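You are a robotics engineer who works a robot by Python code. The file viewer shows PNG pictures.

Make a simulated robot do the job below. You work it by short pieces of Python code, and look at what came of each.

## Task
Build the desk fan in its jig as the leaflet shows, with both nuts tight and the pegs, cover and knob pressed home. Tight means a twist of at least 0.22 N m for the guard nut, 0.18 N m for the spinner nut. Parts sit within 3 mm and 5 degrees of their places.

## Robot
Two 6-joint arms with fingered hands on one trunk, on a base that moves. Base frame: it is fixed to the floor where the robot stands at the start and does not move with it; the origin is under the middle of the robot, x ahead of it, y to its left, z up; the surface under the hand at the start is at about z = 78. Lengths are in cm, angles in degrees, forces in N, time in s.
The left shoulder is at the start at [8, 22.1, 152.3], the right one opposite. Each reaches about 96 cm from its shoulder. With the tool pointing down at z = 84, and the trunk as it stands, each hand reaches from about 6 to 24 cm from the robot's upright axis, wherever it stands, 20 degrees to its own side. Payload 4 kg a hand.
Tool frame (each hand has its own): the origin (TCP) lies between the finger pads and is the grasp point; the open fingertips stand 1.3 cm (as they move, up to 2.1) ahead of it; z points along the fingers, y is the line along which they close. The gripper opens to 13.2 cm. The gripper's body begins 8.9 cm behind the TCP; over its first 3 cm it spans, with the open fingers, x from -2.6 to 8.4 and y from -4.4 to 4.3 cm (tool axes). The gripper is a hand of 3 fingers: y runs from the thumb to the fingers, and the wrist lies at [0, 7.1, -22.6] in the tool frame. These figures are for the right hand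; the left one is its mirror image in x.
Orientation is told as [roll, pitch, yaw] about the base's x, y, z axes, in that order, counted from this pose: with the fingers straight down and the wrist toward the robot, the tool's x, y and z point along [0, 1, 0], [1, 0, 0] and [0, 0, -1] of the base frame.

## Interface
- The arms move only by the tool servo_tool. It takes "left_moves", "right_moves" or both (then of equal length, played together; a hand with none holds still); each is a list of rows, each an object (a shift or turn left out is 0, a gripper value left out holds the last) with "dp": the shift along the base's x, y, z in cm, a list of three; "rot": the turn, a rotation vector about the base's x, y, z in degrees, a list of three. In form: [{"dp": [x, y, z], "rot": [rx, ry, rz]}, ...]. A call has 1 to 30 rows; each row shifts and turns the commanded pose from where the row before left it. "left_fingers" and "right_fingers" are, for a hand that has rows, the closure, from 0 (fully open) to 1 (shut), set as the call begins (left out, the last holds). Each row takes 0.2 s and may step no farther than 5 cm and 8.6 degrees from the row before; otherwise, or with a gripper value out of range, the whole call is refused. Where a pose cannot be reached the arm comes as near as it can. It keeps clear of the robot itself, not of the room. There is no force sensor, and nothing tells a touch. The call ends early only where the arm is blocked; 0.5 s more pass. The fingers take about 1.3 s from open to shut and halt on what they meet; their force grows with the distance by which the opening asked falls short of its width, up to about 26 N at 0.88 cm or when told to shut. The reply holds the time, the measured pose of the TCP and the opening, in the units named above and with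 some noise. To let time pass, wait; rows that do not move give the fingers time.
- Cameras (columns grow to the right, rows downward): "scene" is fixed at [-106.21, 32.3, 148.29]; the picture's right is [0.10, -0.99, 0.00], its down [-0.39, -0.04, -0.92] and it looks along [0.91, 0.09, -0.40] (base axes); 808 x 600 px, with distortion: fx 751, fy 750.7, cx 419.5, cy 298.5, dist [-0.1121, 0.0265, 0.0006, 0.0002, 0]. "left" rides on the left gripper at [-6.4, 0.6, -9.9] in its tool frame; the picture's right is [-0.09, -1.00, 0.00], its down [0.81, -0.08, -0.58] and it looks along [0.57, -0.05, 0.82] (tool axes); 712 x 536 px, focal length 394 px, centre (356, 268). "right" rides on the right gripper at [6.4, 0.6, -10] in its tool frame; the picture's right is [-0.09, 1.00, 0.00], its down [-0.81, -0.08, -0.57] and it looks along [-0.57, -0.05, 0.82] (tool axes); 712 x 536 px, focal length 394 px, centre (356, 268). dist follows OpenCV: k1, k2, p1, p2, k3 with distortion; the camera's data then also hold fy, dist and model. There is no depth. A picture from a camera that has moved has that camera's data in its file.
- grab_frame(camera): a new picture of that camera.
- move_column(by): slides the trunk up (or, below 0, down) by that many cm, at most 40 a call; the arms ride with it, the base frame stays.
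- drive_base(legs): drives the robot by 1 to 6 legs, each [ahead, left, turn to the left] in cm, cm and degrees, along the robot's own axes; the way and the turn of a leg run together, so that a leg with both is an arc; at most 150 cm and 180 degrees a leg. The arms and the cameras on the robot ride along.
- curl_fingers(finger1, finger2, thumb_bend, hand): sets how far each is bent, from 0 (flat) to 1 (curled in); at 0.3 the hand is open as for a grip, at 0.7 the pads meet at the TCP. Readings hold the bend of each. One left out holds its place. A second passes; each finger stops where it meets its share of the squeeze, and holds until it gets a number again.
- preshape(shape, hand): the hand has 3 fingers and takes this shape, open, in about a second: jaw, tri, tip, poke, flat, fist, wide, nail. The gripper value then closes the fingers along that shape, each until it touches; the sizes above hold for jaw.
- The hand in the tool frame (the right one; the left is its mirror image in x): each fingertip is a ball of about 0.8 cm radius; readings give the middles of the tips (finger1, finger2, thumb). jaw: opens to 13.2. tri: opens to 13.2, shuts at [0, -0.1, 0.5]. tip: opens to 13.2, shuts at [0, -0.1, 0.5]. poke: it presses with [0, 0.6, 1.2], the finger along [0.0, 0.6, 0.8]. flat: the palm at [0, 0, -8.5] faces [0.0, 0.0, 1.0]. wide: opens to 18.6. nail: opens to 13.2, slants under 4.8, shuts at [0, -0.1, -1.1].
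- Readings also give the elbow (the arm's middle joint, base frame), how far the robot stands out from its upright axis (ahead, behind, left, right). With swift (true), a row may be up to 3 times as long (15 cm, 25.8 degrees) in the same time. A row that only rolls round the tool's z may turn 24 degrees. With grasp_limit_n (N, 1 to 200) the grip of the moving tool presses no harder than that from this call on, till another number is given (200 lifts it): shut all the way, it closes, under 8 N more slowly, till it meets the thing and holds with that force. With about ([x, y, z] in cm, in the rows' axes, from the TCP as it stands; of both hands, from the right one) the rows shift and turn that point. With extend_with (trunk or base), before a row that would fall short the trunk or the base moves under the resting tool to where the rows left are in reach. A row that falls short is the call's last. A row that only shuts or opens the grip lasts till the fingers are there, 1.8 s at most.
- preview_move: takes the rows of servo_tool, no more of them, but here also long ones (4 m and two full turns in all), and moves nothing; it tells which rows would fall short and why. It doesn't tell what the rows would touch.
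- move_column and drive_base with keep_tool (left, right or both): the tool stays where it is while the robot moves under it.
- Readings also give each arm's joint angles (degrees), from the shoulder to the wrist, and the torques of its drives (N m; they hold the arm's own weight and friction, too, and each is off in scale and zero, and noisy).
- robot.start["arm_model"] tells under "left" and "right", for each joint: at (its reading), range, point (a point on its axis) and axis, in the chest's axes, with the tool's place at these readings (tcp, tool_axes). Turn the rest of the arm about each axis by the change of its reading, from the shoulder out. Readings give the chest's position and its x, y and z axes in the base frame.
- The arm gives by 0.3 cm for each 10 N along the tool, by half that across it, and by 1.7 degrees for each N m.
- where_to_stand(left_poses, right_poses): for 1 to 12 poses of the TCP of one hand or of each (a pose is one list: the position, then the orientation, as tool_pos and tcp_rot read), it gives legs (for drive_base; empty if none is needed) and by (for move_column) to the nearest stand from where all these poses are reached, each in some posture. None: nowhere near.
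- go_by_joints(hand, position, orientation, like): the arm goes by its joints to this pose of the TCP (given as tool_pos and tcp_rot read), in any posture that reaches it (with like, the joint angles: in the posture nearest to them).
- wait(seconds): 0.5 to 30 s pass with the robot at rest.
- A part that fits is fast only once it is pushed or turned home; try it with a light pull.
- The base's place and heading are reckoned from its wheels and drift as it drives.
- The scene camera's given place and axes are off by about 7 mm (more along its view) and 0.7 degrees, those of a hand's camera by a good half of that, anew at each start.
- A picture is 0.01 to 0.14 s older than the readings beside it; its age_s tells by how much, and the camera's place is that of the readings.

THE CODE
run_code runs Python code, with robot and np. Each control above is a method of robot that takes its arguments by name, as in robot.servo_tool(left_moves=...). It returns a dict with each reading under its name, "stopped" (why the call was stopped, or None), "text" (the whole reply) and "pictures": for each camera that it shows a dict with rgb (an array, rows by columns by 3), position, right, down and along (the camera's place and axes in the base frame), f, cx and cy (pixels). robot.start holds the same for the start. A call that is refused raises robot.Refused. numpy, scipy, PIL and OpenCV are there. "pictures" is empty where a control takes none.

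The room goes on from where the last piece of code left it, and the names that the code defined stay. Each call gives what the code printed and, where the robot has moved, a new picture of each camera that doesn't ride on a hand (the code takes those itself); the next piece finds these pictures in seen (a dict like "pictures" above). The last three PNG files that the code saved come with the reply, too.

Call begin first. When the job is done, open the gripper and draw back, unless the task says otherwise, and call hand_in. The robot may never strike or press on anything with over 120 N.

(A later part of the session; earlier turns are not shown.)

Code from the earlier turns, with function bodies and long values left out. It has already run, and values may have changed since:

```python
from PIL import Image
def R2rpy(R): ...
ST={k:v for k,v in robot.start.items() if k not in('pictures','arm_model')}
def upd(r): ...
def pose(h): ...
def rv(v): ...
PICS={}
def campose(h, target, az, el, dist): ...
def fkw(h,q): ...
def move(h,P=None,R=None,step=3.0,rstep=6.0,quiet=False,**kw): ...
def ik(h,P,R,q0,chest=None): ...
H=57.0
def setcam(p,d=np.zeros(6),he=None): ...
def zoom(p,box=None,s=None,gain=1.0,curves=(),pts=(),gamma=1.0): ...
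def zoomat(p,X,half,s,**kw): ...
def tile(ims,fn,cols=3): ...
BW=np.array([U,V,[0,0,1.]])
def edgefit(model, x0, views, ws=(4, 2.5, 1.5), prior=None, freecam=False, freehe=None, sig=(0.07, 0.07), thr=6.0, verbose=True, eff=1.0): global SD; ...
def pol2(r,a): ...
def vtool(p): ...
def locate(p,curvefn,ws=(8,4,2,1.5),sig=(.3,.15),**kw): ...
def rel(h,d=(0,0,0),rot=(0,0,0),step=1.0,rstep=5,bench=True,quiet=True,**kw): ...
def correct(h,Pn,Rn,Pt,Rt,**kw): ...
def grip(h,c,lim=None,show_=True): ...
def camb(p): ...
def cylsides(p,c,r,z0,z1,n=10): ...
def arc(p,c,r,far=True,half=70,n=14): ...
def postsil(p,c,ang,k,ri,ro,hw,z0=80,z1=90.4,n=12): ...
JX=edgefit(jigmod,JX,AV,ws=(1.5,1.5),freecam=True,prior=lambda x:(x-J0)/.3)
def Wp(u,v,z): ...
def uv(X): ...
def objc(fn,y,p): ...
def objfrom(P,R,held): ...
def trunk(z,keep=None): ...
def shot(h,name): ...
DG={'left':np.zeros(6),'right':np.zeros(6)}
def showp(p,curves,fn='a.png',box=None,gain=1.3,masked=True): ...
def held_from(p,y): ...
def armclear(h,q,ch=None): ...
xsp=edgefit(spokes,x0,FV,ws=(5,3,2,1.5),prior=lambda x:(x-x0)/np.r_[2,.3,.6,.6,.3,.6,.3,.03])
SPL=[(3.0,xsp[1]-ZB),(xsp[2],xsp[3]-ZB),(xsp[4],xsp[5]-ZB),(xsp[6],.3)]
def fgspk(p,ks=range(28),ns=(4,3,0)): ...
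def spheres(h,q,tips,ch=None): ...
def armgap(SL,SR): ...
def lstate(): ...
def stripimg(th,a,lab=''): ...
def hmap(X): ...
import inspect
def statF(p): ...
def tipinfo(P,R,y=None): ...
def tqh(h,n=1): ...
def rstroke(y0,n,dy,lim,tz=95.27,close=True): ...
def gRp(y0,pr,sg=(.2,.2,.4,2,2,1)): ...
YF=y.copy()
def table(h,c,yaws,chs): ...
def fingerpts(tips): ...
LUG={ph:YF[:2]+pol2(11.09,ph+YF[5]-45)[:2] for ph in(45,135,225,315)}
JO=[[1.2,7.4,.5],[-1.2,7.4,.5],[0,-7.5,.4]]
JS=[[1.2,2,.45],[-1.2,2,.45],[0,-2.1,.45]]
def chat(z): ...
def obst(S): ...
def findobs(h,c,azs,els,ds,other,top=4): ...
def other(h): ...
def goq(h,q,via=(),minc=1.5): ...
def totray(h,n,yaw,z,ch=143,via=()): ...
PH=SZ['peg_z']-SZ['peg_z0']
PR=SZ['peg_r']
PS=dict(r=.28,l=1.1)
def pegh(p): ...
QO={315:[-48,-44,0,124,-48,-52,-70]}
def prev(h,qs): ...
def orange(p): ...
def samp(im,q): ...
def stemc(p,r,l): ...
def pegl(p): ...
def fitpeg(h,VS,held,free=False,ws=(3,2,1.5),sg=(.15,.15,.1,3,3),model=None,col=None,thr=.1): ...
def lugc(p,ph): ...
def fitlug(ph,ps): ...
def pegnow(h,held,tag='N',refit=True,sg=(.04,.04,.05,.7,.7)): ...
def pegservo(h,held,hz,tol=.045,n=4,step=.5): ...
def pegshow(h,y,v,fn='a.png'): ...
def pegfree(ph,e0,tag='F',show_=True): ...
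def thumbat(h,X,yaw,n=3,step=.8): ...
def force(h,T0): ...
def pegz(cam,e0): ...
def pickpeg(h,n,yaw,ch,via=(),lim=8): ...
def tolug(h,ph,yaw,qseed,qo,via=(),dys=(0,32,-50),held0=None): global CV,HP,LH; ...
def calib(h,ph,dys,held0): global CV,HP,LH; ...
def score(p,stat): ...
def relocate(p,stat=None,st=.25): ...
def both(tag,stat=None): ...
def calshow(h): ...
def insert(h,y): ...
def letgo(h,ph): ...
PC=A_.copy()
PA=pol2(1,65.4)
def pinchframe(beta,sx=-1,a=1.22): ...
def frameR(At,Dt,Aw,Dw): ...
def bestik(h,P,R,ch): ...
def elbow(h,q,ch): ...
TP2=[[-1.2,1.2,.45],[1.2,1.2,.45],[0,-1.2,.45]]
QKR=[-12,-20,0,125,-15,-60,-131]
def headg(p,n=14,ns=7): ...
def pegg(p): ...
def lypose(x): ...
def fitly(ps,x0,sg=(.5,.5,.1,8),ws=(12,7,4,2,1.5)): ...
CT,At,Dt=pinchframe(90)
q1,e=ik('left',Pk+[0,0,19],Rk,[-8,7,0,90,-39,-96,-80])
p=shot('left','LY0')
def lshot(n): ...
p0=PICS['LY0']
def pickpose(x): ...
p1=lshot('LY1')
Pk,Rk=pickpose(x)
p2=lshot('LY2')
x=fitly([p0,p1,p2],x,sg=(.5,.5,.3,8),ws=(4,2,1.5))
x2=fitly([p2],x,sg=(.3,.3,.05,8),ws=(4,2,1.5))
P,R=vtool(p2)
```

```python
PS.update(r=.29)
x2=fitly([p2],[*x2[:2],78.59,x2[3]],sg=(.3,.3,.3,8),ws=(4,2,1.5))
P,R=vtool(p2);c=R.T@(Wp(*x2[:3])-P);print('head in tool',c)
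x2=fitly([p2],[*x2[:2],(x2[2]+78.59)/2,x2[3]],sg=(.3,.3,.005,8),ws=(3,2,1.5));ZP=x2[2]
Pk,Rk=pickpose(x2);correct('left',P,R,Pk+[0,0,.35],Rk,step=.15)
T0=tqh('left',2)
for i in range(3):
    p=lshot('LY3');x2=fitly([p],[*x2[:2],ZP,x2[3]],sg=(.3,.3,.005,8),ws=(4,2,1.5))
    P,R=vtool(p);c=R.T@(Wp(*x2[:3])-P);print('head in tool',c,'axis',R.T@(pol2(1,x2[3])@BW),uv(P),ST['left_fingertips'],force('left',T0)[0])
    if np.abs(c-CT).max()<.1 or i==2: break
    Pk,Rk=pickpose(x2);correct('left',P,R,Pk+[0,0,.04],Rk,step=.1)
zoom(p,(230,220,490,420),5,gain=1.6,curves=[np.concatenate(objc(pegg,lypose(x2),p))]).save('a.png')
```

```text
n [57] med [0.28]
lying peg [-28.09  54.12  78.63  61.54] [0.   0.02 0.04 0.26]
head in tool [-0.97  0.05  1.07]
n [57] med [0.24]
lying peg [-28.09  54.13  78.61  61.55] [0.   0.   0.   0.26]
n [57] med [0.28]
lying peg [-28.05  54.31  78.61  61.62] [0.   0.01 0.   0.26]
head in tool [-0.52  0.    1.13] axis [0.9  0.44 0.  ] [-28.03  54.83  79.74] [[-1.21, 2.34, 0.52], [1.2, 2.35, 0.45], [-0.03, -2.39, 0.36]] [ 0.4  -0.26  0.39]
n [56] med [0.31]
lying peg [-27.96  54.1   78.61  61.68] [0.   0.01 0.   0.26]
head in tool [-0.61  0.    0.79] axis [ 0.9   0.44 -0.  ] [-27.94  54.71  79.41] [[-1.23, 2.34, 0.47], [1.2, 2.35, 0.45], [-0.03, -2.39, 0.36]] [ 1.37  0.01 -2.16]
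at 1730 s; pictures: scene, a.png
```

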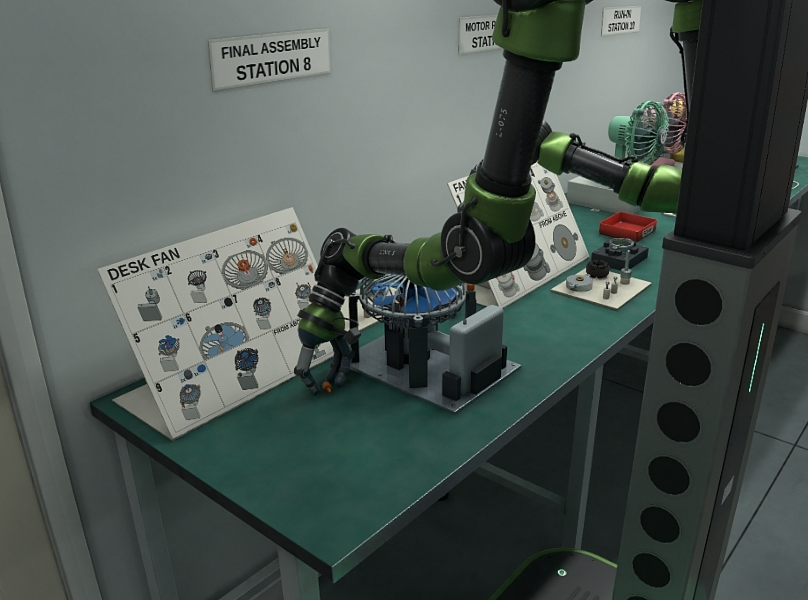

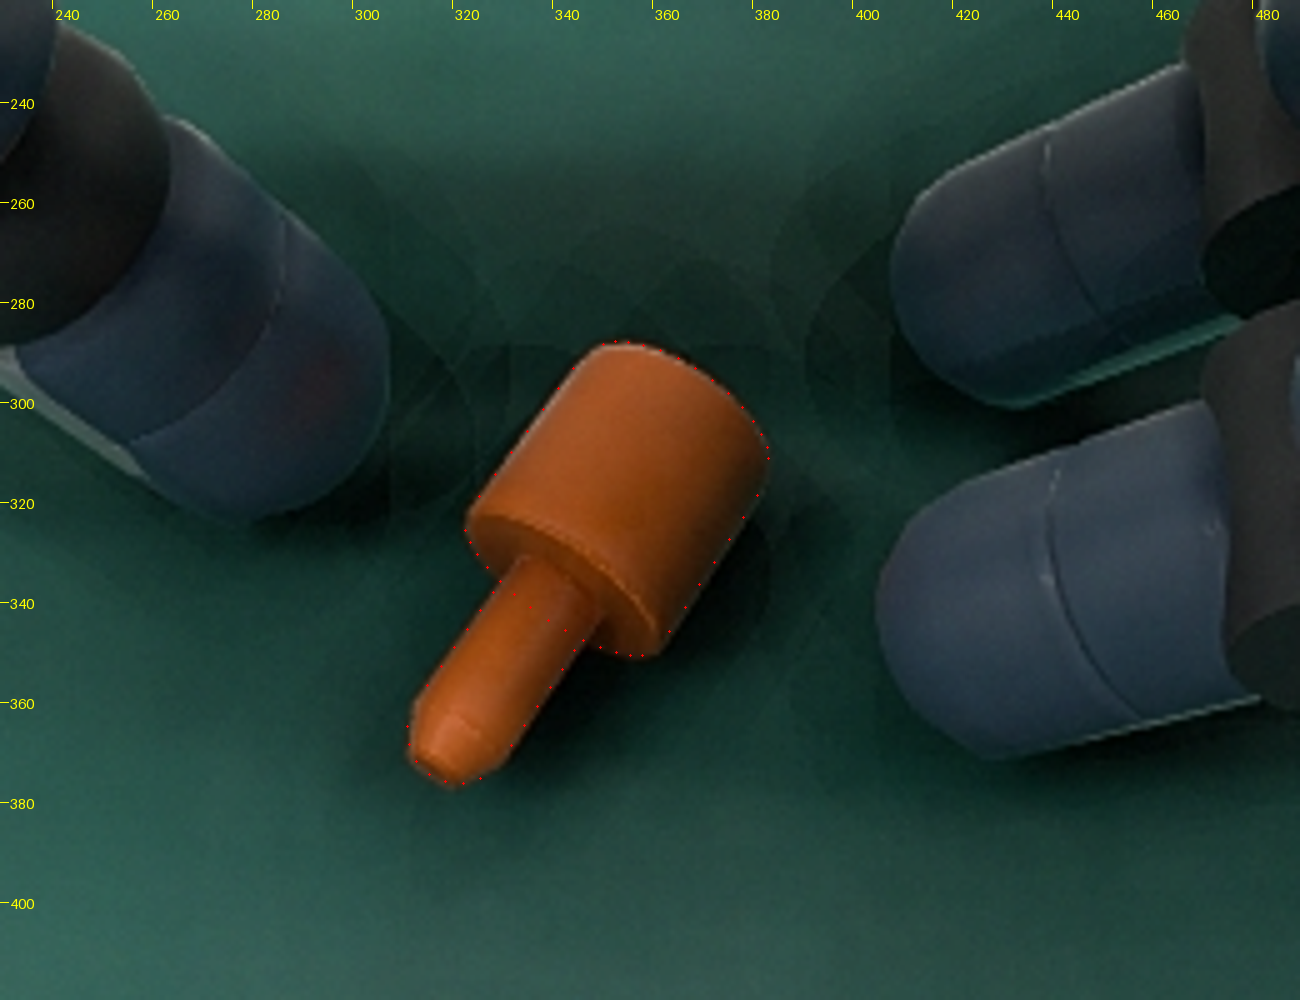

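```python
rel('left',(0,0,-.07),step=.07)
grip('left',1-1.5/13.2,6)
pa=lshot('LY4');xa=fitly([pa],x2,sg=(.3,.3,.005,8),ws=(4,2,1.5));P,R=vtool(pa);print('head in tool',R.T@(Wp(*xa[:3])-P),force('left',T0)[0])
grip('left',1-.5/13.2,6)
pb=lshot('LY5');pb['mask'][:]=True;print(ST['left_fingertips'])
tile([zoom(p_,(270,230,450,400),4,gain=1.8) for p_ in(pa,pb)],'a.png',2)
```

```text
grip 0.8863636363636364 open 1.92 [0.66, 0.65, 0.64] [[-1.18, 1.49, 0.47], [1.17, 1.57, 0.5], [-0.02, -1.75, 0.31]]
n [44] med [0.25]
lying peg [-27.88  54.15  78.61  60.34] [0.01 0.01 0.   0.28]
head in tool [-0.7   0.13  0.7 ] [-0.53 -0.97 -1.38]
grip 0.9621212121212122 open 1.2 [0.68, 0.69, 0.67] [[-1.16, 1.3, 0.57], [1.19, 1.03, 0.42], [-0.04, -1.18, 0.27]]
[[-1.17, 1.21, 0.47], [1.14, 0.82, 0.45], [-0.04, -1.18, 0.27]]
at 1734 s; pictures: scene, a.png
```

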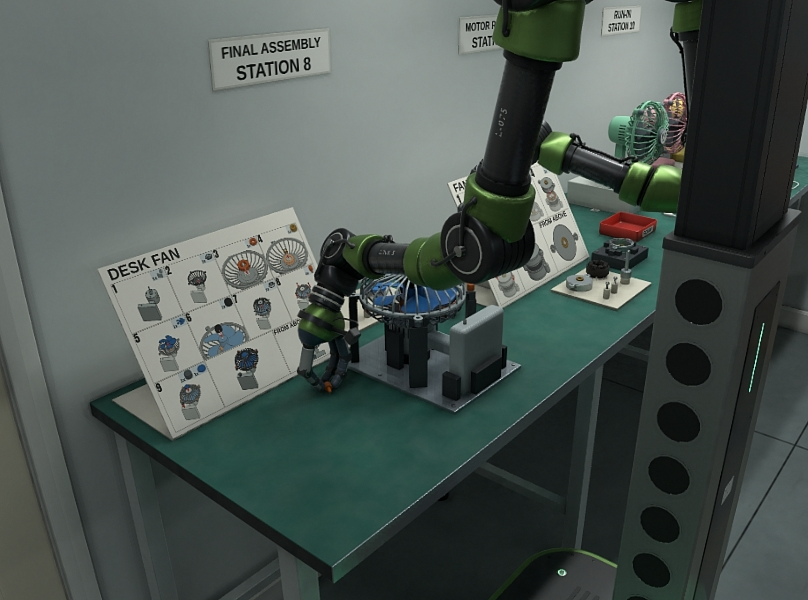

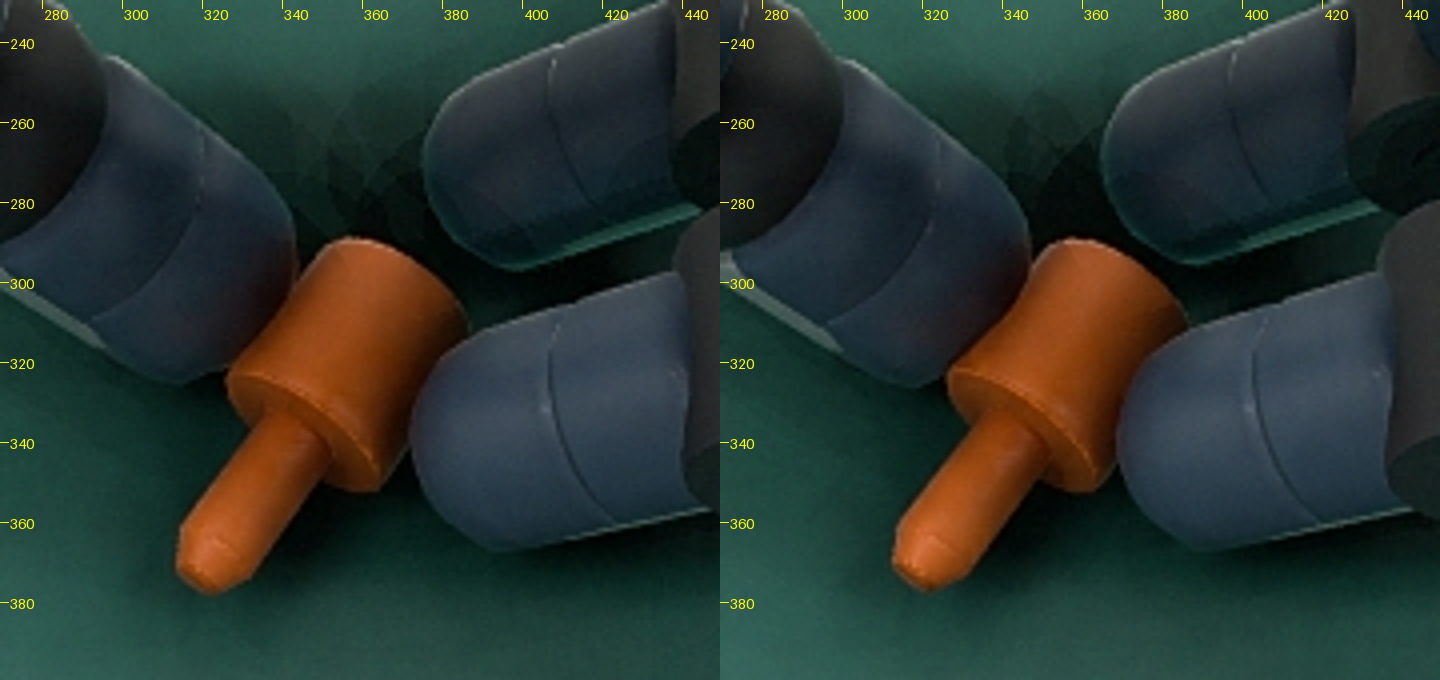

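```python
def heldfit(h,held,nm='HF',sg=(.2,.2,.15,6,6,.01),ws=(6,3,2,1.5)):
    p=shot(h,nm);p['d']=np.zeros(6);setcam(p,p['d'])
    hd,_=fitpeg(h,[{h:p}],held,ws=ws,sg=sg[:5],model=lambda p_,x:headg(p_,20,10)+stemc(p_,*x));return hd,p
HL=held_from(pa,lypose(xa))
rel('left',(0,0,1.0),step=.25)
ims=[]
for i in range(3):
    hd,p=heldfit('left',HL);print('   centre',hd[0]+hd[1][:,2]*PH/2,'axis',hd[1][:,2],ST['left_fingertips']);ims.append(zoom(p,(290,250,430,400),3.6,gain=1.8,curves=[np.concatenate(objc(pegg,objfrom(*vtool(p),hd),p))]));upd(robot.wait(seconds=3))
tile(ims,'a.png',3)
```

```text
n [57] med [0.21] held [-1.29 -0.21  0.74] axis [50.66 26.64] stem [0.29 1.36]
   centre [-0.68  0.11  0.77] axis [0.88 0.46 0.05] [[-1.17, 1.21, 0.47], [1.14, 0.82, 0.45], [-0.04, -1.18, 0.27]]
n [58] med [0.21] held [-1.29 -0.21  0.74] axis [50.67 26.64] stem [0.29 1.36]
   centre [-0.68  0.11  0.77] axis [0.88 0.46 0.04] [[-1.17, 1.21, 0.47], [1.14, 0.82, 0.45], [-0.04, -1.18, 0.27]]
n [57] med [0.2] held [-1.29 -0.21  0.74] axis [50.66 26.63] stem [0.29 1.36]
   centre [-0.68  0.11  0.77] axis [0.88 0.46 0.05] [[-1.17, 1.21, 0.47], [1.14, 0.82, 0.45], [-0.04, -1.18, 0.27]]
at 1746 s; pictures: scene, a.png
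```

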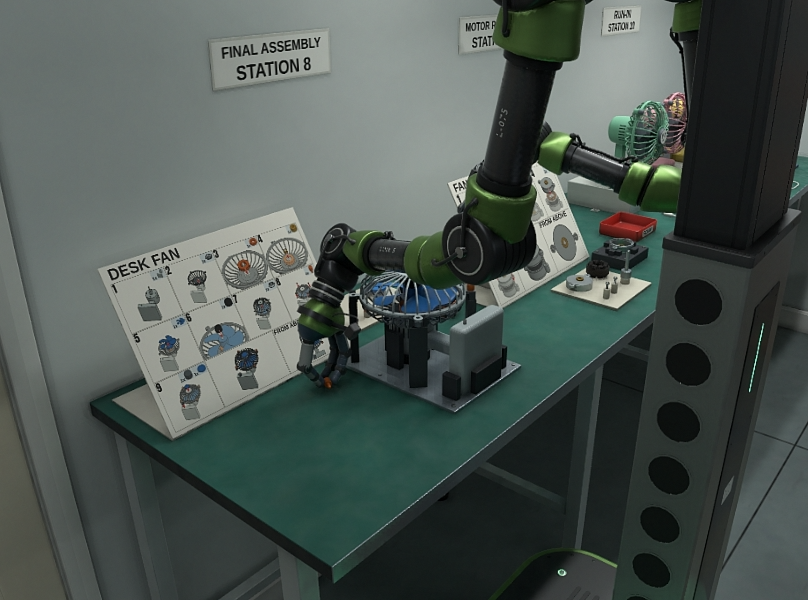

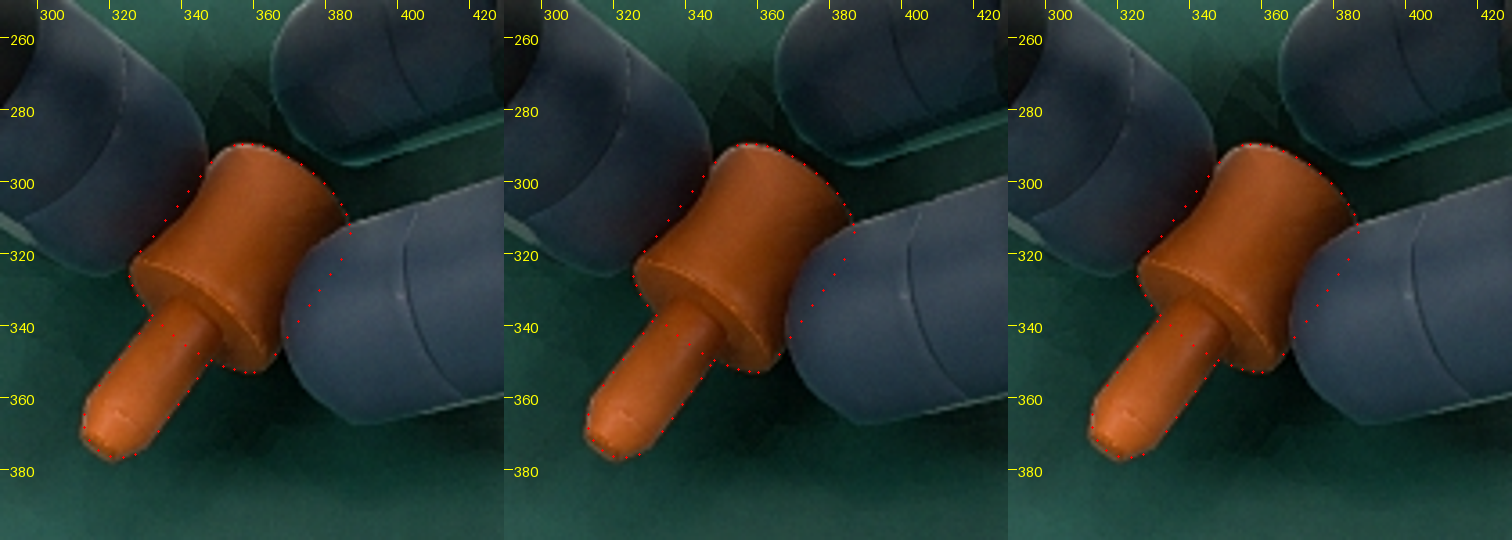

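```python
HL=hd
rel('left',(0,0,3),step=.8);rel('left',(-2,-3,9),step=1.5)
trunk(157.6)
At=HL[1][:,2];Dt=np.array([0,0,1.])-At*At[2];Dt/=np.linalg.norm(Dt)
def placepose(b,c):
    R=frameR(At,Dt,[0,0,1],pol2(1,b));return Wp(*c)-R@HL[0],R
for b in(52,56,60,65):
    P,R=placepose(b,(*LUG[225],93.0));q,e=ik('left',P,R,[-37,-33,0,78,-114,-46,68]);print(b,q.round(),round(e,3),elbow('left',q,157.6).round(),armclear('left',q).round(1),obst(spheres('left',q,TP2)))
P,R=placepose(58,(*(LUG[225]+pol2(4,238)[:2]),100));qA,e=ik('left',P,R,[-37,-33,0,78,-114,-46,68]);print(qA.round(),e)
q0=np.array(ST['left_joint angles']);print(q0)
for s in np.linspace(0,1,9):
    q=q0*(1-s)+qA*s;print(uv(fkw('left',q)[0]).round(1),round(obst(spheres('left',q,TP2)),1),elbow('left',q,157.6).round())
prev('left',[q0,qA])
```

```text
chest [0.51, 8.27, 157.53] L [-30.04  51.8   99.98] R [  8.47  50.52 105.5 ] []
52 [  8. -31.   0.  75. -20.  32. -52.] 0.0 [ -8.  20. 124.] [40.6 31.4 12.8  5.1] 0.16261241318962893
56 [ -11.  -32.    0.   76. -158.  -32.   98.] 0.0 [ -8.  25. 124.] [42.2 32.9 12.3  4.5] 0.16261374145970242
60 [ -32.  -32.    0.   76. -122.  -44.   76.] 0.0 [ -6.  31. 124.] [42.6 33.2 11.9  3.9] 0.16261512505001852
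65 [-54. -31.   0.  75. -97. -61.  67.] 0.0 [ -2.  35. 123.] [41.3 31.9 11.5  3.2] 0.16261692203974
[ 36. -44.   0.  95. -59.  37. -22.] 8.888086993748794e-14
[  -6.5   -1.6    0.   102.2  -40.8 -100.6  -93.9]
[-30.   51.7 100.1] 9.4 [ 10.  22. 120.]
[-34.5  53.3  97.2] 10.6 [  7.  22. 120.]
[-37.4  53.9  95.3] 12.0 [  4.  22. 120.]
[-38.5  53.5  94.3] 12.6 [  0.  21. 121.]
[-37.8  52.   94. ] 12.0 [ -3.  19. 122.]
[-35.2  49.6  94.4] 10.3 [ -6.  17. 123.]
[-31.2  46.4  95.6] 8.5 [ -8.  14. 124.]
[-26.1  42.4  97.9] 6.4 [-10.  11. 126.]
[-20.5  37.9 101.2] 7.3 [-11.   8. 128.]
11 left hand would fall short: row 7, 8, 9, 10, 11 (row 7: the arm would meet the robot's body; short by 0.7 cm and 2.0 degrees; no clear posture reaches the last pose from here; it does with the base 10.0 cm ahead and 0.0 to the left; it does with the tool turned by [-3.0, 6.0, 13.0] degrees about the
at 1750 s; pictures: scene
```

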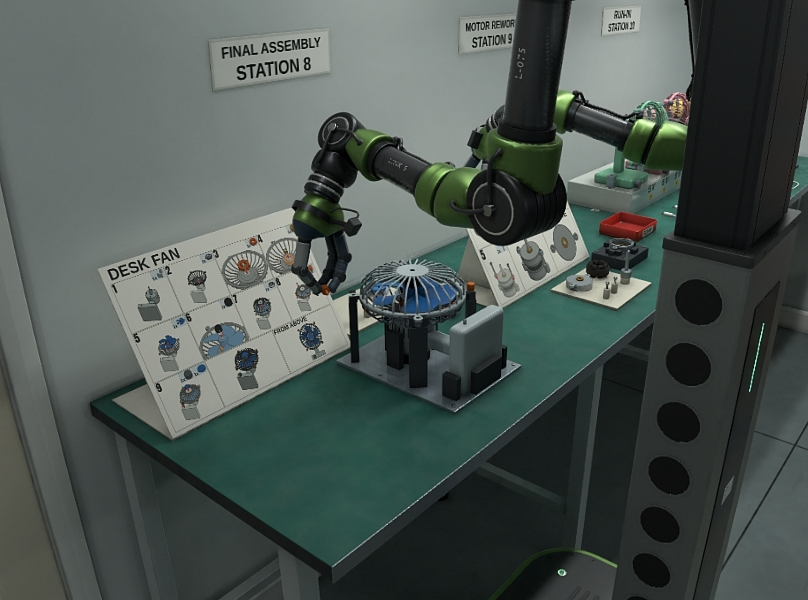

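```python
B0=68
P,R=placepose(B0,(*LUG[225],93.0));qP,e=ik('left',P,R,[-54,-31,0,75,-97,-61,67]);print(qP.round(),e,armclear('left',qP).round(1))
P,R=placepose(B0,(*LUG[225],101));qA,e=ik('left',P,R,qP);print(qA.round(),e)
qm=(q0+qA)/2+[0,0,0,12,0,0,0]
for a,b in((q0,qm),(qm,qA)):
  for s in np.linspace(0,1,5):
    q=a*(1-s)+b*s;print(uv(fkw('left',q)[0]).round(1),round(obst(spheres('left',q,TP2)),1),elbow('left',q,157.6).round())
prev('left',[q0,qm,qA])
SLp=spheres('left',qP,TP2)
findobs('right',(*LUG[225],92.5),(135,145,155,165),(25,30),(24,28),SLp)
```

```text
[-62. -30.   0.  75. -89. -69.  66.] 1.2933590987466335e-13 [40.3 30.8 11.3  2.7]
[-62. -39.   0.  96. -84. -69.  53.] 3.6784136161097226e-14
[-30.   51.7 100.1] 9.4 [ 10.  22. 120.]
[-28.   52.7  99.7] 7.4 [  7.  22. 120.]
[-26.1  53.6 100.7] 6.3 [  5.  23. 120.]
[-23.9  54.  102.7] 6.6 [  2.  25. 121.]
[-21.4  53.8 105.7] 8.0 [  0.  27. 121.]
[-21.4  53.8 105.7] 8.0 [  0.  27. 121.]
[-19.8  51.4 104.6] 6.2 [ -1.  30. 122.]
[-18.5  48.4 103.7] 5.1 [ -2.  33. 123.]
[-17.9  44.9 103. ] 3.1 [ -3.  36. 124.]
[-18.3  41.1 102.2] 3.1 [ -2.  40. 126.]
11 every row is in reach
right az 135 el 30 d 28 [-78. -23.   0. 117. -48. -96. -56.] margin 19 gap 3.3 obst 7.4
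right az 145 el 25 d 28 [-72. -31.   0. 118. -50. -75. -59.] margin 29 gap 5.6 obst 5.8
right az 145 el 30 d 28 [-70. -27.   0. 120. -47. -81. -68.] margin 27 gap 5.8 obst 6.1
right az 155 el 25 d 28 [-57. -33.   0. 119. -44. -56. -77.] margin 28 gap 8.4 obst 4.3
right az 155 el 30 d 28 [-58. -30.   0. 121. -41. -64. -84.] margin 26 gap 8.3 obst 4.9
right az 165 el 25 d 28 [ -40.  -32.    0.  119.  -26.  -41. -106.] margin 28 gap 11.1 obst 3.4
right az 165 el 30 d 28 [ -44.  -30.    0.  121.  -28.  -51. -107.] margin 26 gap 10.9 obst 4.3
at 1750 s; pictures: scene
```

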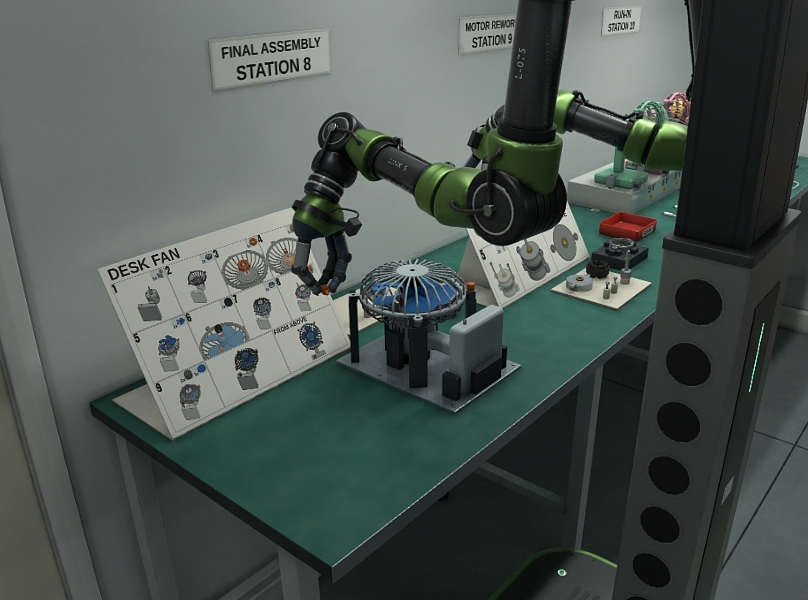

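```python
goq('left',qA,via=[qm])
hd,p=heldfit('left',HL);print(ST['left_joint angles'],uv(pose('left')[0]))
SLp=np.vstack([spheres('left',qP,TP2),spheres('left',qA,TP2)])
for az,el,d in((140,20,28),(145,20,28),(145,22,30),(140,22,30)):
    P_,R_=campose('right',Wp(*LUG[225],93),az+H-90,el,d);q,e=ik('right',P_,R_,[-72,-31,0,118,-50,-75,-59]);S=spheres('right',q,ST['right_fingertips']);print(az,el,d,q.round(),round(e,2),round(armgap(S,SLp),1),round(obst(S),1),round(obst(spheres('right',q,JO)),1),round(armgap(spheres('right',q,JO),SLp),1))
Image.fromarray(p['rgb']).save('a.png')
```

```text
left path gap 15.9 obst 2.6
n [48] med [0.16] held [-1.27 -0.23  0.87] axis [50.65 26.79] stem [0.29 1.36]
[-61.5, -38.7, 0.0, 96.6, -84.4, -69.2, 52.6] [-18.42  41.23 102.3 ]
140 20 28 [-80. -31.   0. 115. -54. -81. -44.] 0.0 7.0 3.8 4.7 5.0
145 20 28 [-73. -33.   0. 116. -54. -71. -50.] 0.0 7.2 3.6 4.1 6.2
145 22 30 [-74. -35.   0. 120. -52. -74. -53.] 0.0 9.0 5.0 6.0 7.7
140 22 30 [-81. -32.   0. 119. -53. -85. -46.] 0.0 8.5 5.0 6.5 6.3
at 1755 s; pictures: scene, a.png
```

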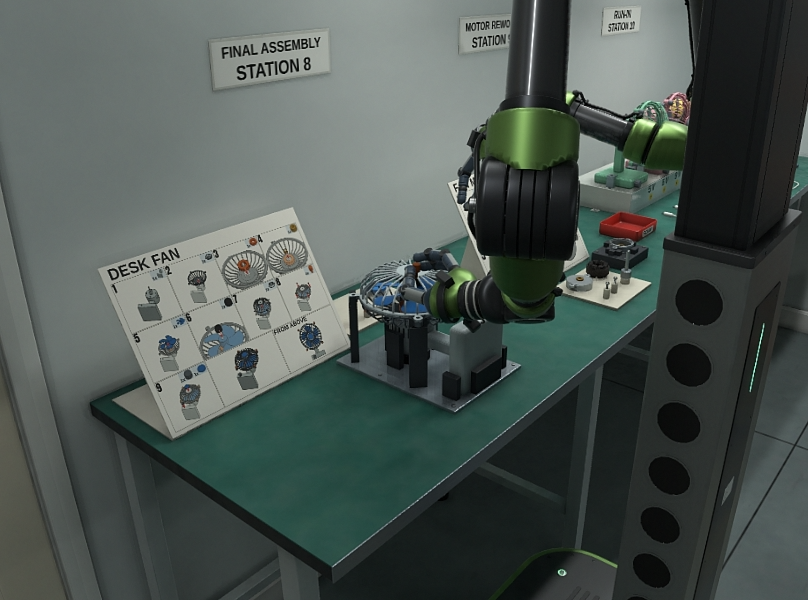

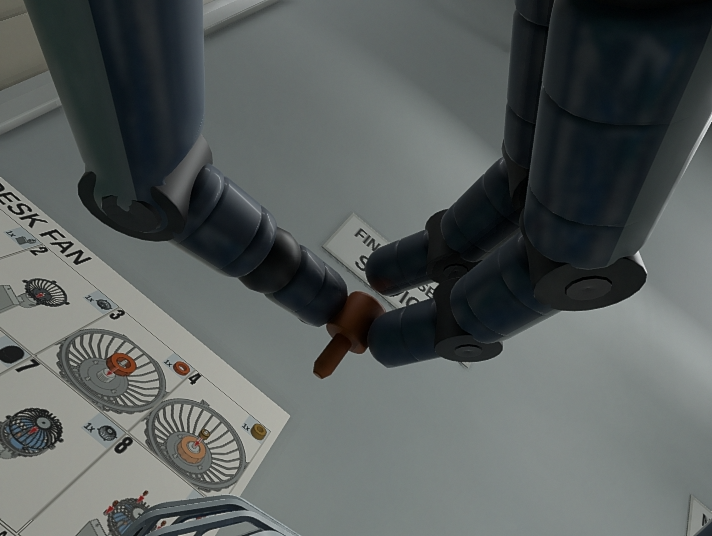

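```python
upd(robot.preshape(shape='jaw',hand='right'))
QO[225]=[-80,-31,0,115,-54,-81,-44]
via=[[-35,-30,0,126,-30,-65,-105],[-60,-35,0,124,-45,-72,-68]]
if prev('right',[ST['right_joint angles'],*via,QO[225]]):
    goq('right',QO[225],via=via)
    P,R=placepose(B0,(*LUG[225],92.26+1.36+2));move('left',P,R,step=1)
    v={c:shot(c,'Q'+c) for c in('left','right')}
    for p in v.values(): p['d']=np.zeros(6);setcam(p,p['d'])
    relocate(v['right'])
    y=objfrom(*vtool(v['left']),HL)
    tile([zoom(v['left'],(150,200,560,536),1.8,gain=1.5,curves=[np.concatenate(statF(v['left']))]),zoom(v['right'],(200,120,610,456),1.8,gain=1.4,curves=[np.concatenate(statF(v['right'])),np.concatenate(objc(pegg,y,v['right']))])],'a.png',2)
```

```text
6 every row is in reach
right path gap 5.5 obst 4.9
left [8.05, 43.86, 96.52] [93.0, -27.8, -57.4] open 1.01 q [-63.2, -32.6, 0.0, 82.2, -86.6, -70.0, 61.6] t 1760.5
right d [-0.24 -0.03  0.06 -0.2  -0.05 -0.05] [280, 198, 290, 178, 195, 280, 198, 290, 178, 195]
at 1761 s; pictures: scene, a.png
```

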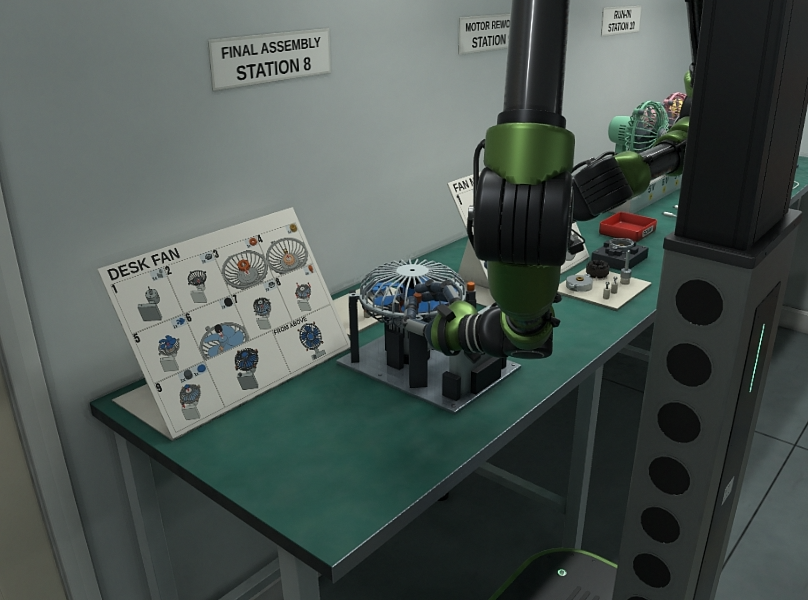

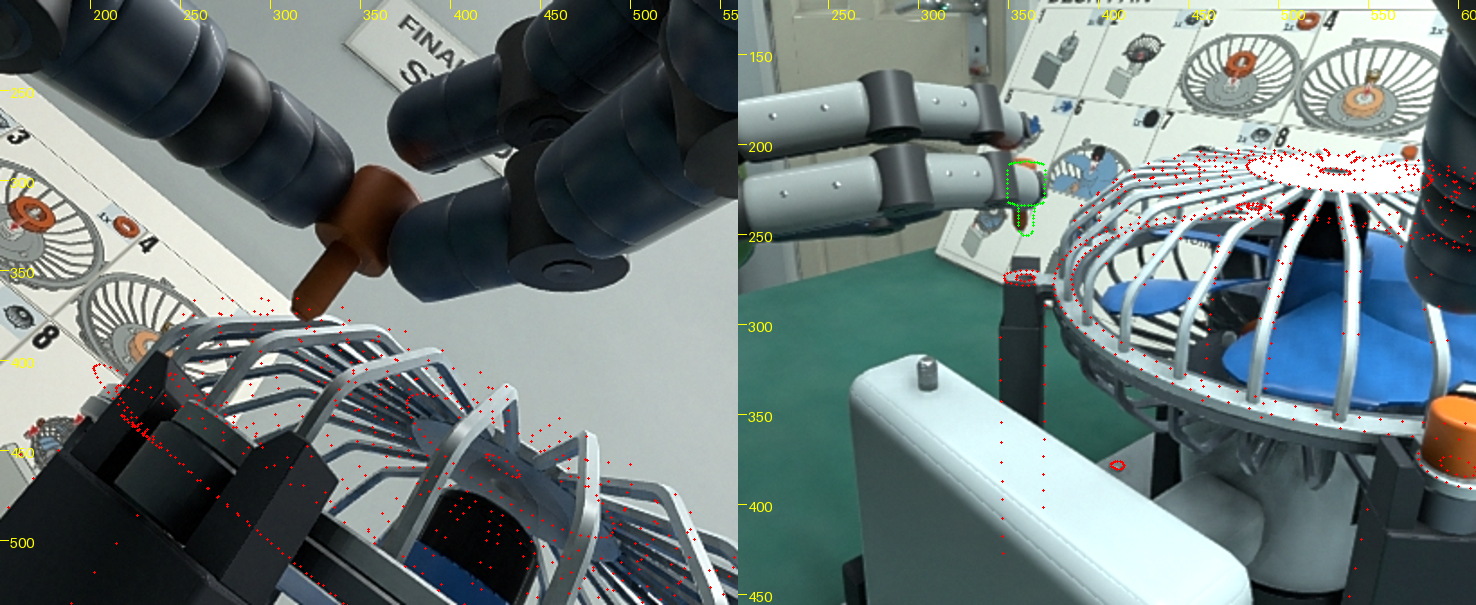

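```python
def stat225(p):
    c=LUG[225];z=YF[2]
    L=objc(lambda p_:fgspk(p_,[k%28 for k in range(11,19)],(6,6,0)),YF,p)
    return L+cylsides(p,c,.83,z-.7,z+.25,8)+[arc(p,[*c,z+.3],.83,False,65,20),arc(p,[*c,z],.83,False,55,14)]+postsil(p,np.r_[JX[:2],0],JX[2],2,JX[11],JX[12],JX[13])
p=v['left'];p['d']=np.zeros(6);setcam(p,p['d'])
relocate(p,stat225,st=.4)
zoom(p,(130,280,560,536),3.4,gain=2,curves=[np.concatenate(stat225(p))]).save('b.png')
```

```text
left d [-0.35  0.07  0.24 -0.03  0.13 -0.01] [45, 45, 44, 34, 58, 45, 45, 44, 34, 58]
at 1761 s; pictures: b.png
```

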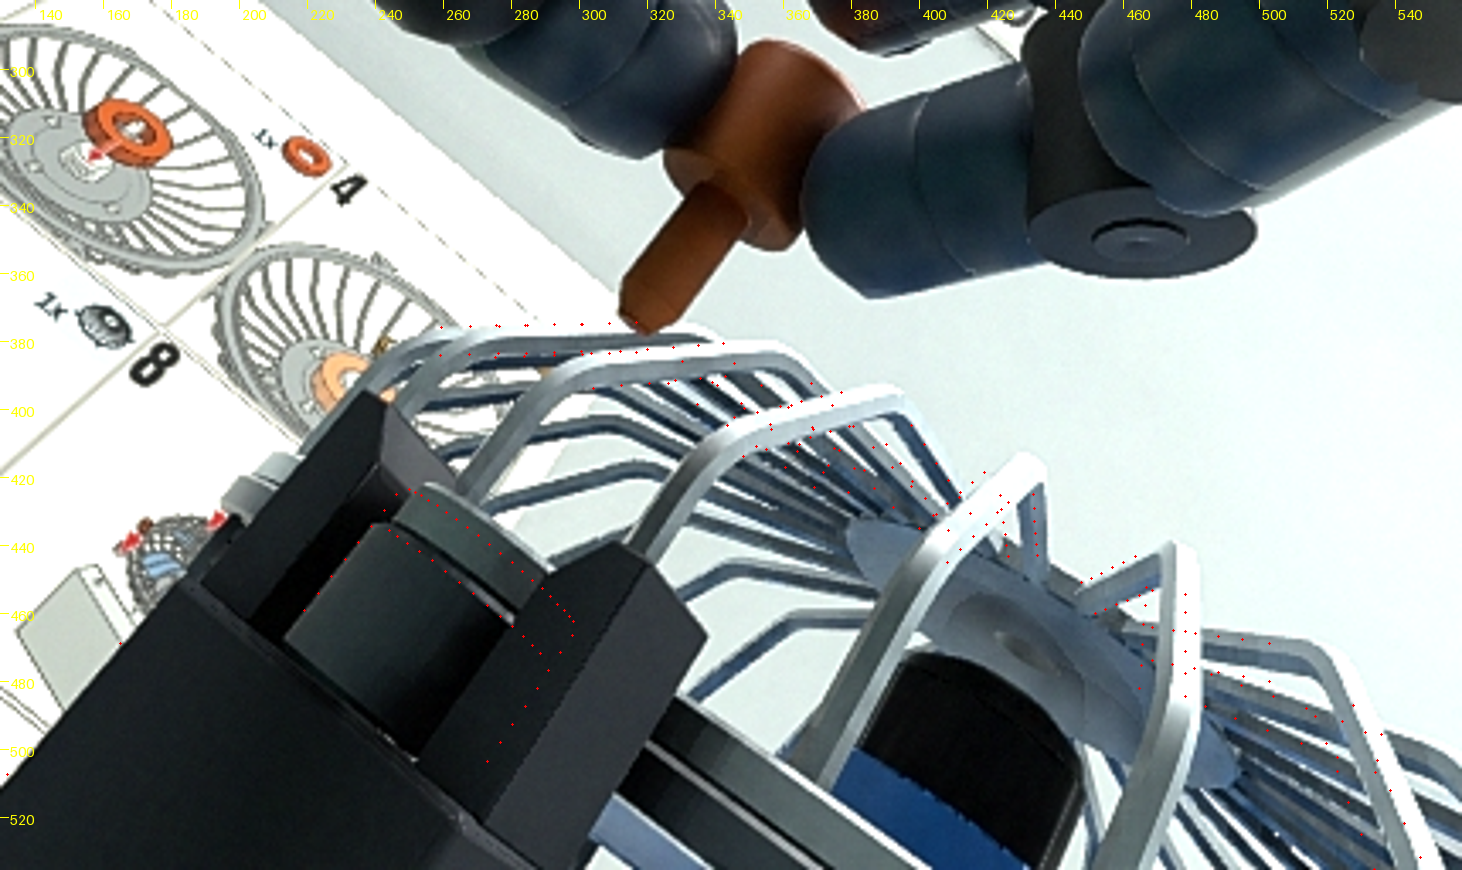

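```python
print(SPL,xsp)
def stat225(p):
    c=LUG[225];z=YF[2]
    L=objc(lambda p_:fgspk(p_,[13,14,15,16,17,18],(0,8,8))+fgspk(p_,[16,17,18,19],(6,0,0)),YF,p)
    return L+[arc(p,[*c,z+.3],.83,False,50,12)]
p=v['left'];res=[]
for a in(-.25,0,.25):
    for b in(-.25,0,.25):
        for c_ in(-.3,.3):
            p['d']=np.r_[np.array([-.35,.07,.24])+a*p['right']+b*p['down']+c_*p['along'],0,0,0];setcam(p,p['d'])
            locate(p,stat225,ws=(6,4,2,1.5),sig=(.6,.4),verbose=False);res.append((score(p,stat225),p['d'].copy()))
res.sort(key=lambda t:-t[0]);print([(round(s),d.round(2).tolist()) for s,d in res[:5]])
p['d']=res[0][1];setcam(p,p['d'])
zoom(p,(130,280,560,536),3.4,gain=2,curves=[np.concatenate(stat225(p)),np.concatenate(cylsides(p,LUG[225],.83,91.2,92.2,8))]).save('b.png')
```

```text
[(3.0, np.float64(4.593533836579738)), (np.float64(7.256867723758617), np.float64(4.1497166013517415)), (np.float64(9.598900010275736), np.float64(2.164259558807501)), (np.float64(9.634836030154869), 0.3)] [ 5.74 82.49  7.26 82.05  9.6  80.06  9.63  0.17]
[(97, [-0.41, 0.09, 0.17, -0.09, 0.38, 0.27]), (83, [-0.34, 0.13, 0.13, 0.02, 0.04, 0.25]), (71, [-0.09, 0.51, 0.58, 0.14, 1.14, -0.51]), (66, [-0.15, 0.31, 0.07, 0.72, 0.15, 0.49]), (64, [-0.71, 0.02, 0.27, -1.01, 0.39, -0.52])]
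at 1761 s; pictures: b.png
```

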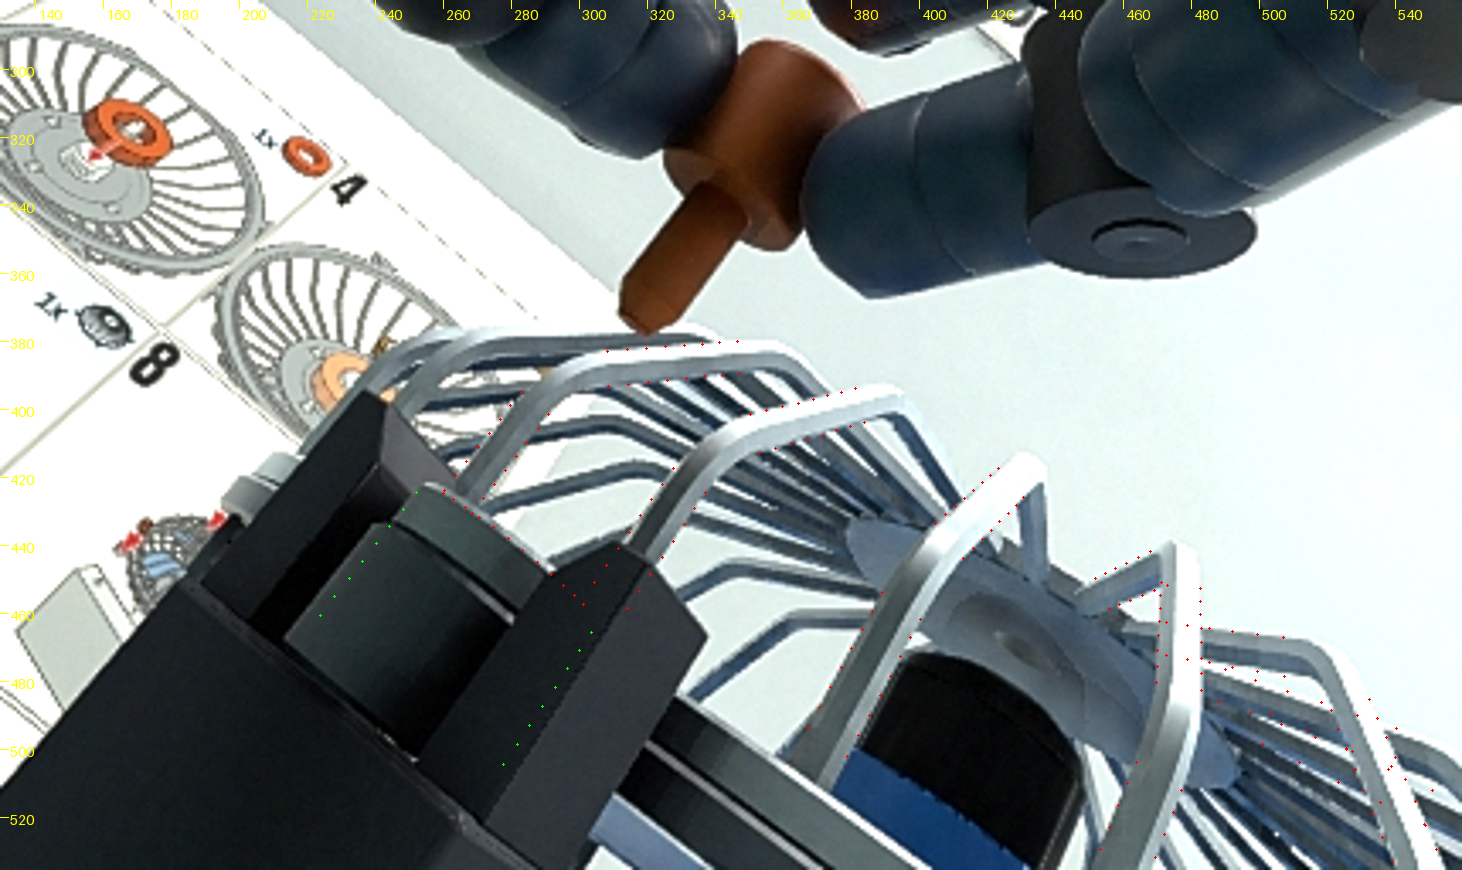

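```python
DG['left']=v['left']['d'].copy();STATS={'left':stat225,'right':statF};SIG={'left':(.6,.4),'right':(.3,.15)}
def both(tag,stat=None):
    vs={}
    for cam in('left','right'):
        p=shot(cam,tag+cam);p['d']=DG[cam].copy();setcam(p,p['d']);locate(p,stat or STATS[cam],ws=(5,3,2,1.5),sig=SIG[cam],verbose=False);DG[cam]=p['d'].copy();vs[cam]=p
    return vs
GM=lambda p_,x:headg(p_,20,10)+stemc(p_,*x)
HP,_=fitpeg('left',[v],HL,ws=(6,4,2.5,1.5),sg=(.2,.2,.2,5,5),model=GM)
LH=fitlug(225,[v['right']]);LH=np.r_[LUG[225],92.26]
def pegnow(h,held,tag='N',sg=(.05,.05,.08,1.5,1.5)):
    v=both(tag);held,_=fitpeg(h,[v],held,ws=(3,2,1.5),sg=sg,model=GM)
    y=objfrom(*vtool(v[h]),held);a=rv(y[3:])[:,2];tip=y[:3]-a*PS['l']
    print('  tip off',tip-LH,'lean',a[:2]*57.3,'e',round(y[2]-LH[2],2),'TCP',uv(pose(h)[0]),ST[h+'_fingertips'],'scores',[round(score(p,STATS[c])) for c,p in v.items()])
    return y,v,held
def pegshow(h,y,v,fn='a.png'):
    o=other(h);tile([zoomat(v[o],Wp(*LH)+[0,0,1],36,10,gain=1.6,curves=[np.concatenate(objc(pegg,y,v[o])+objc(lambda p_:lugc(p_,225)[:1],np.r_[LH,0,0,0],v[o]))]),zoomat(v[h],Wp(*LH)+[0,0,1],100,3.6,gain=1.8,curves=[np.concatenate(objc(pegg,y,v[h])+STATS[h](v[h]))])],fn,2)
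y,v,hd=pegservo('left',HP,1.0,n=2,step=.4)
pegshow('left',y,v)
```

```text
n [51, 27] med [0.21 0.25] held [-1.29 -0.28  0.85] axis [50.7  26.71] stem [0.29 1.36]
n [44] med [0.32]
lug [-17.58  41.74  92.26] [-0.01  0.03  0.  ]
n [52, 27] med [0.19 0.35] held [-1.28 -0.28  0.86] axis [50.7  26.71] stem [0.29 1.36]
  tip off [-0.29 -0.03  1.9 ] lean [-0.73 -1.94] e 3.25 TCP [-18.2   40.86  96.49] [[-1.16, 1.12, 0.5], [1.14, 0.82, 0.45], [-0.04, -1.18, 0.27]] scores [98, 289]
n [48, 26] med [0.4  0.22] held [-1.26 -0.28  0.9 ] axis [50.69 26.71] stem [0.29 1.36]
  tip off [-0.03  0.01  0.95] lean [0.42 0.02] e 2.31 TCP [-17.83  41.13  95.67] [[-1.16, 1.12, 0.5], [1.14, 0.82, 0.45], [-0.04, -1.18, 0.27]] scores [105, 286]
at 1765 s; pictures: scene, a.png
```

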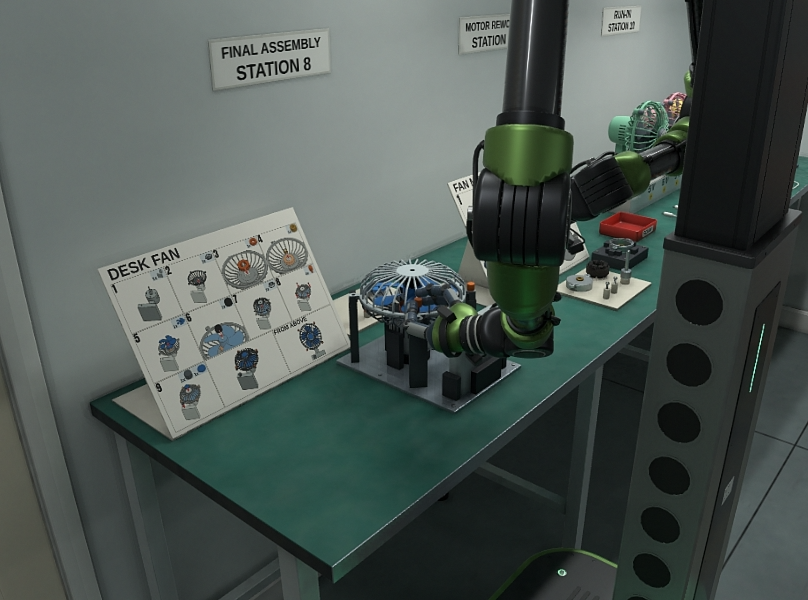

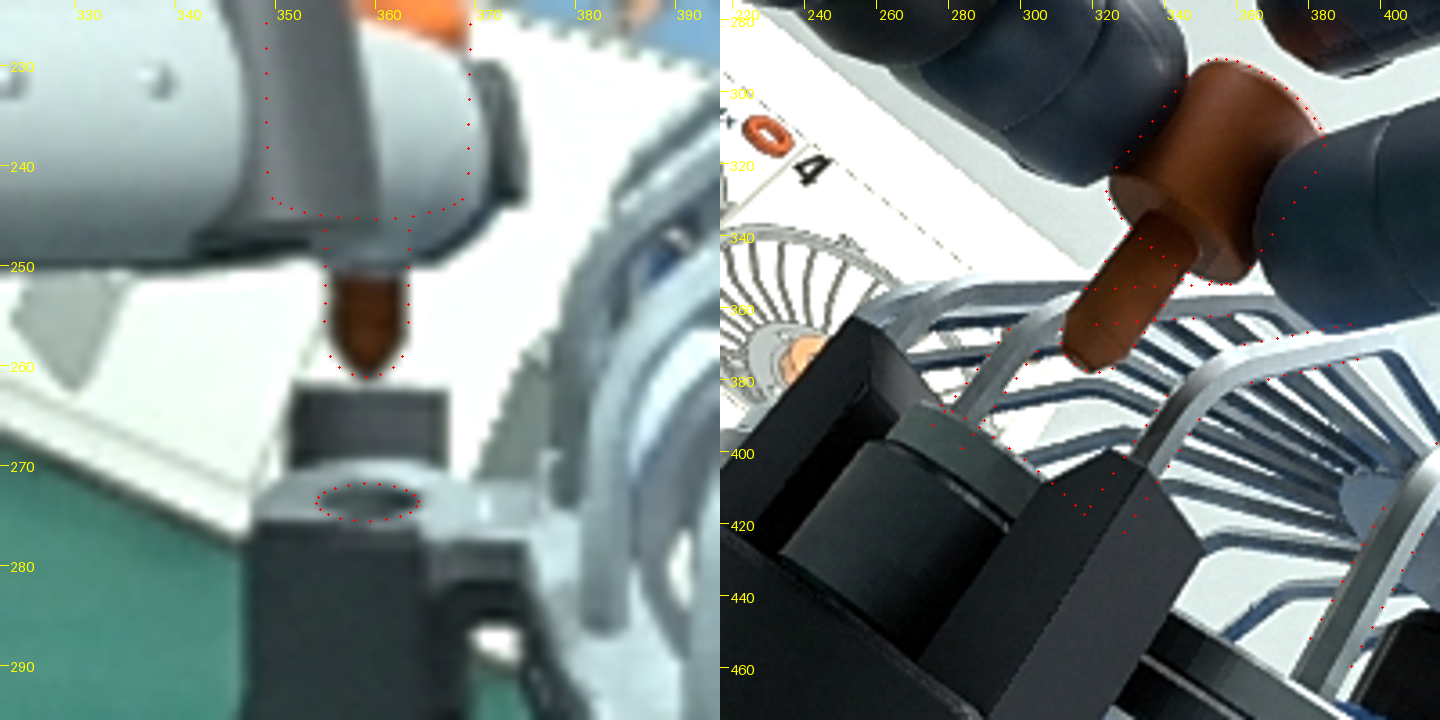

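```python
src=inspect.getsource(fitpeg).replace("rv([x[3],x[4],0])@held[1]","held[1]@rv([x[3],x[4],0])").replace("o[1][:2,2]*57.3","o[1][:,2]*57.3");exec(src)
y,v,HP=pegnow('left',hd,sg=(.1,.1,.1,4,4))
y,v,hd=pegservo('left',HP,.25,n=4,step=.25);HP=hd
pegshow('left',y,v,'b.png')
a=rv(y[3:])[:,2];e=y[:3]-a*PS['l']-LH
if np.hypot(*e[:2])<.08:
    rel('left',(-e[0],-e[1],-(e[2]+.25)),step=.12)
    y,v,hd=pegnow('left',HP,sg=(.15,.15,.15,5,5));pegshow('left',y,v,'a.png')
```

```text
n [47, 26] med [0.15 0.15] held [-1.27 -0.27  0.89] axis [50.03 27.94 -0.15] stem [0.29 1.36]
  tip off [-0.05  0.03  0.94] lean [ 1.42 -1.27] e 2.3 TCP [-17.83  41.13  95.66] [[-1.16, 1.12, 0.5], [1.14, 0.82, 0.45], [-0.04, -1.18, 0.27]] scores [106, 287]
n [46, 26] med [0.14 0.18] held [-1.27 -0.27  0.89] axis [50.03 27.94 -0.18] stem [0.29 1.36]
  tip off [-0.05  0.03  0.94] lean [ 1.41 -1.27] e 2.3 TCP [-17.83  41.13  95.66] [[-1.16, 1.12, 0.5], [1.14, 0.82, 0.45], [-0.04, -1.18, 0.27]] scores [105, 285]
n [43, 26] med [0.16 0.21] held [-1.25 -0.27  0.91] axis [50.41 27.2   1.48] stem [0.29 1.36]
  tip off [0.06 0.05 0.19] lean [-0.28  1.9 ] e 1.55 TCP [-17.88  41.3   94.93] [[-1.16, 1.12, 0.5], [1.14, 0.82, 0.45], [-0.04, -1.18, 0.27]] scores [75, 281]
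n [37, 24] med [0.12 0.27] held [-1.28 -0.27  0.88] axis [50.11 27.79  0.26] stem [0.29 1.36]
  tip off [0.04 0.06 0.31] lean [ 0.03 -1.3 ] e 1.67 TCP [-17.93  41.23  95.12] [[-1.16, 1.12, 0.5], [1.14, 0.82, 0.45], [-0.04, -1.18, 0.27]] scores [61, 282]
n [40, 26] med [0.13 0.3 ] held [-1.26 -0.27  0.91] axis [50.23 27.57  0.49] stem [0.29 1.36]
  tip off [-0.1   0.03  0.22] lean [ 0.03 -0.09] e 1.58 TCP [-18.    41.04  95.01] [[-1.16, 1.12, 0.5], [1.14, 0.82, 0.45], [-0.04, -1.18, 0.27]] scores [72, 280]
at 1772 s; pictures: scene, b.png
```

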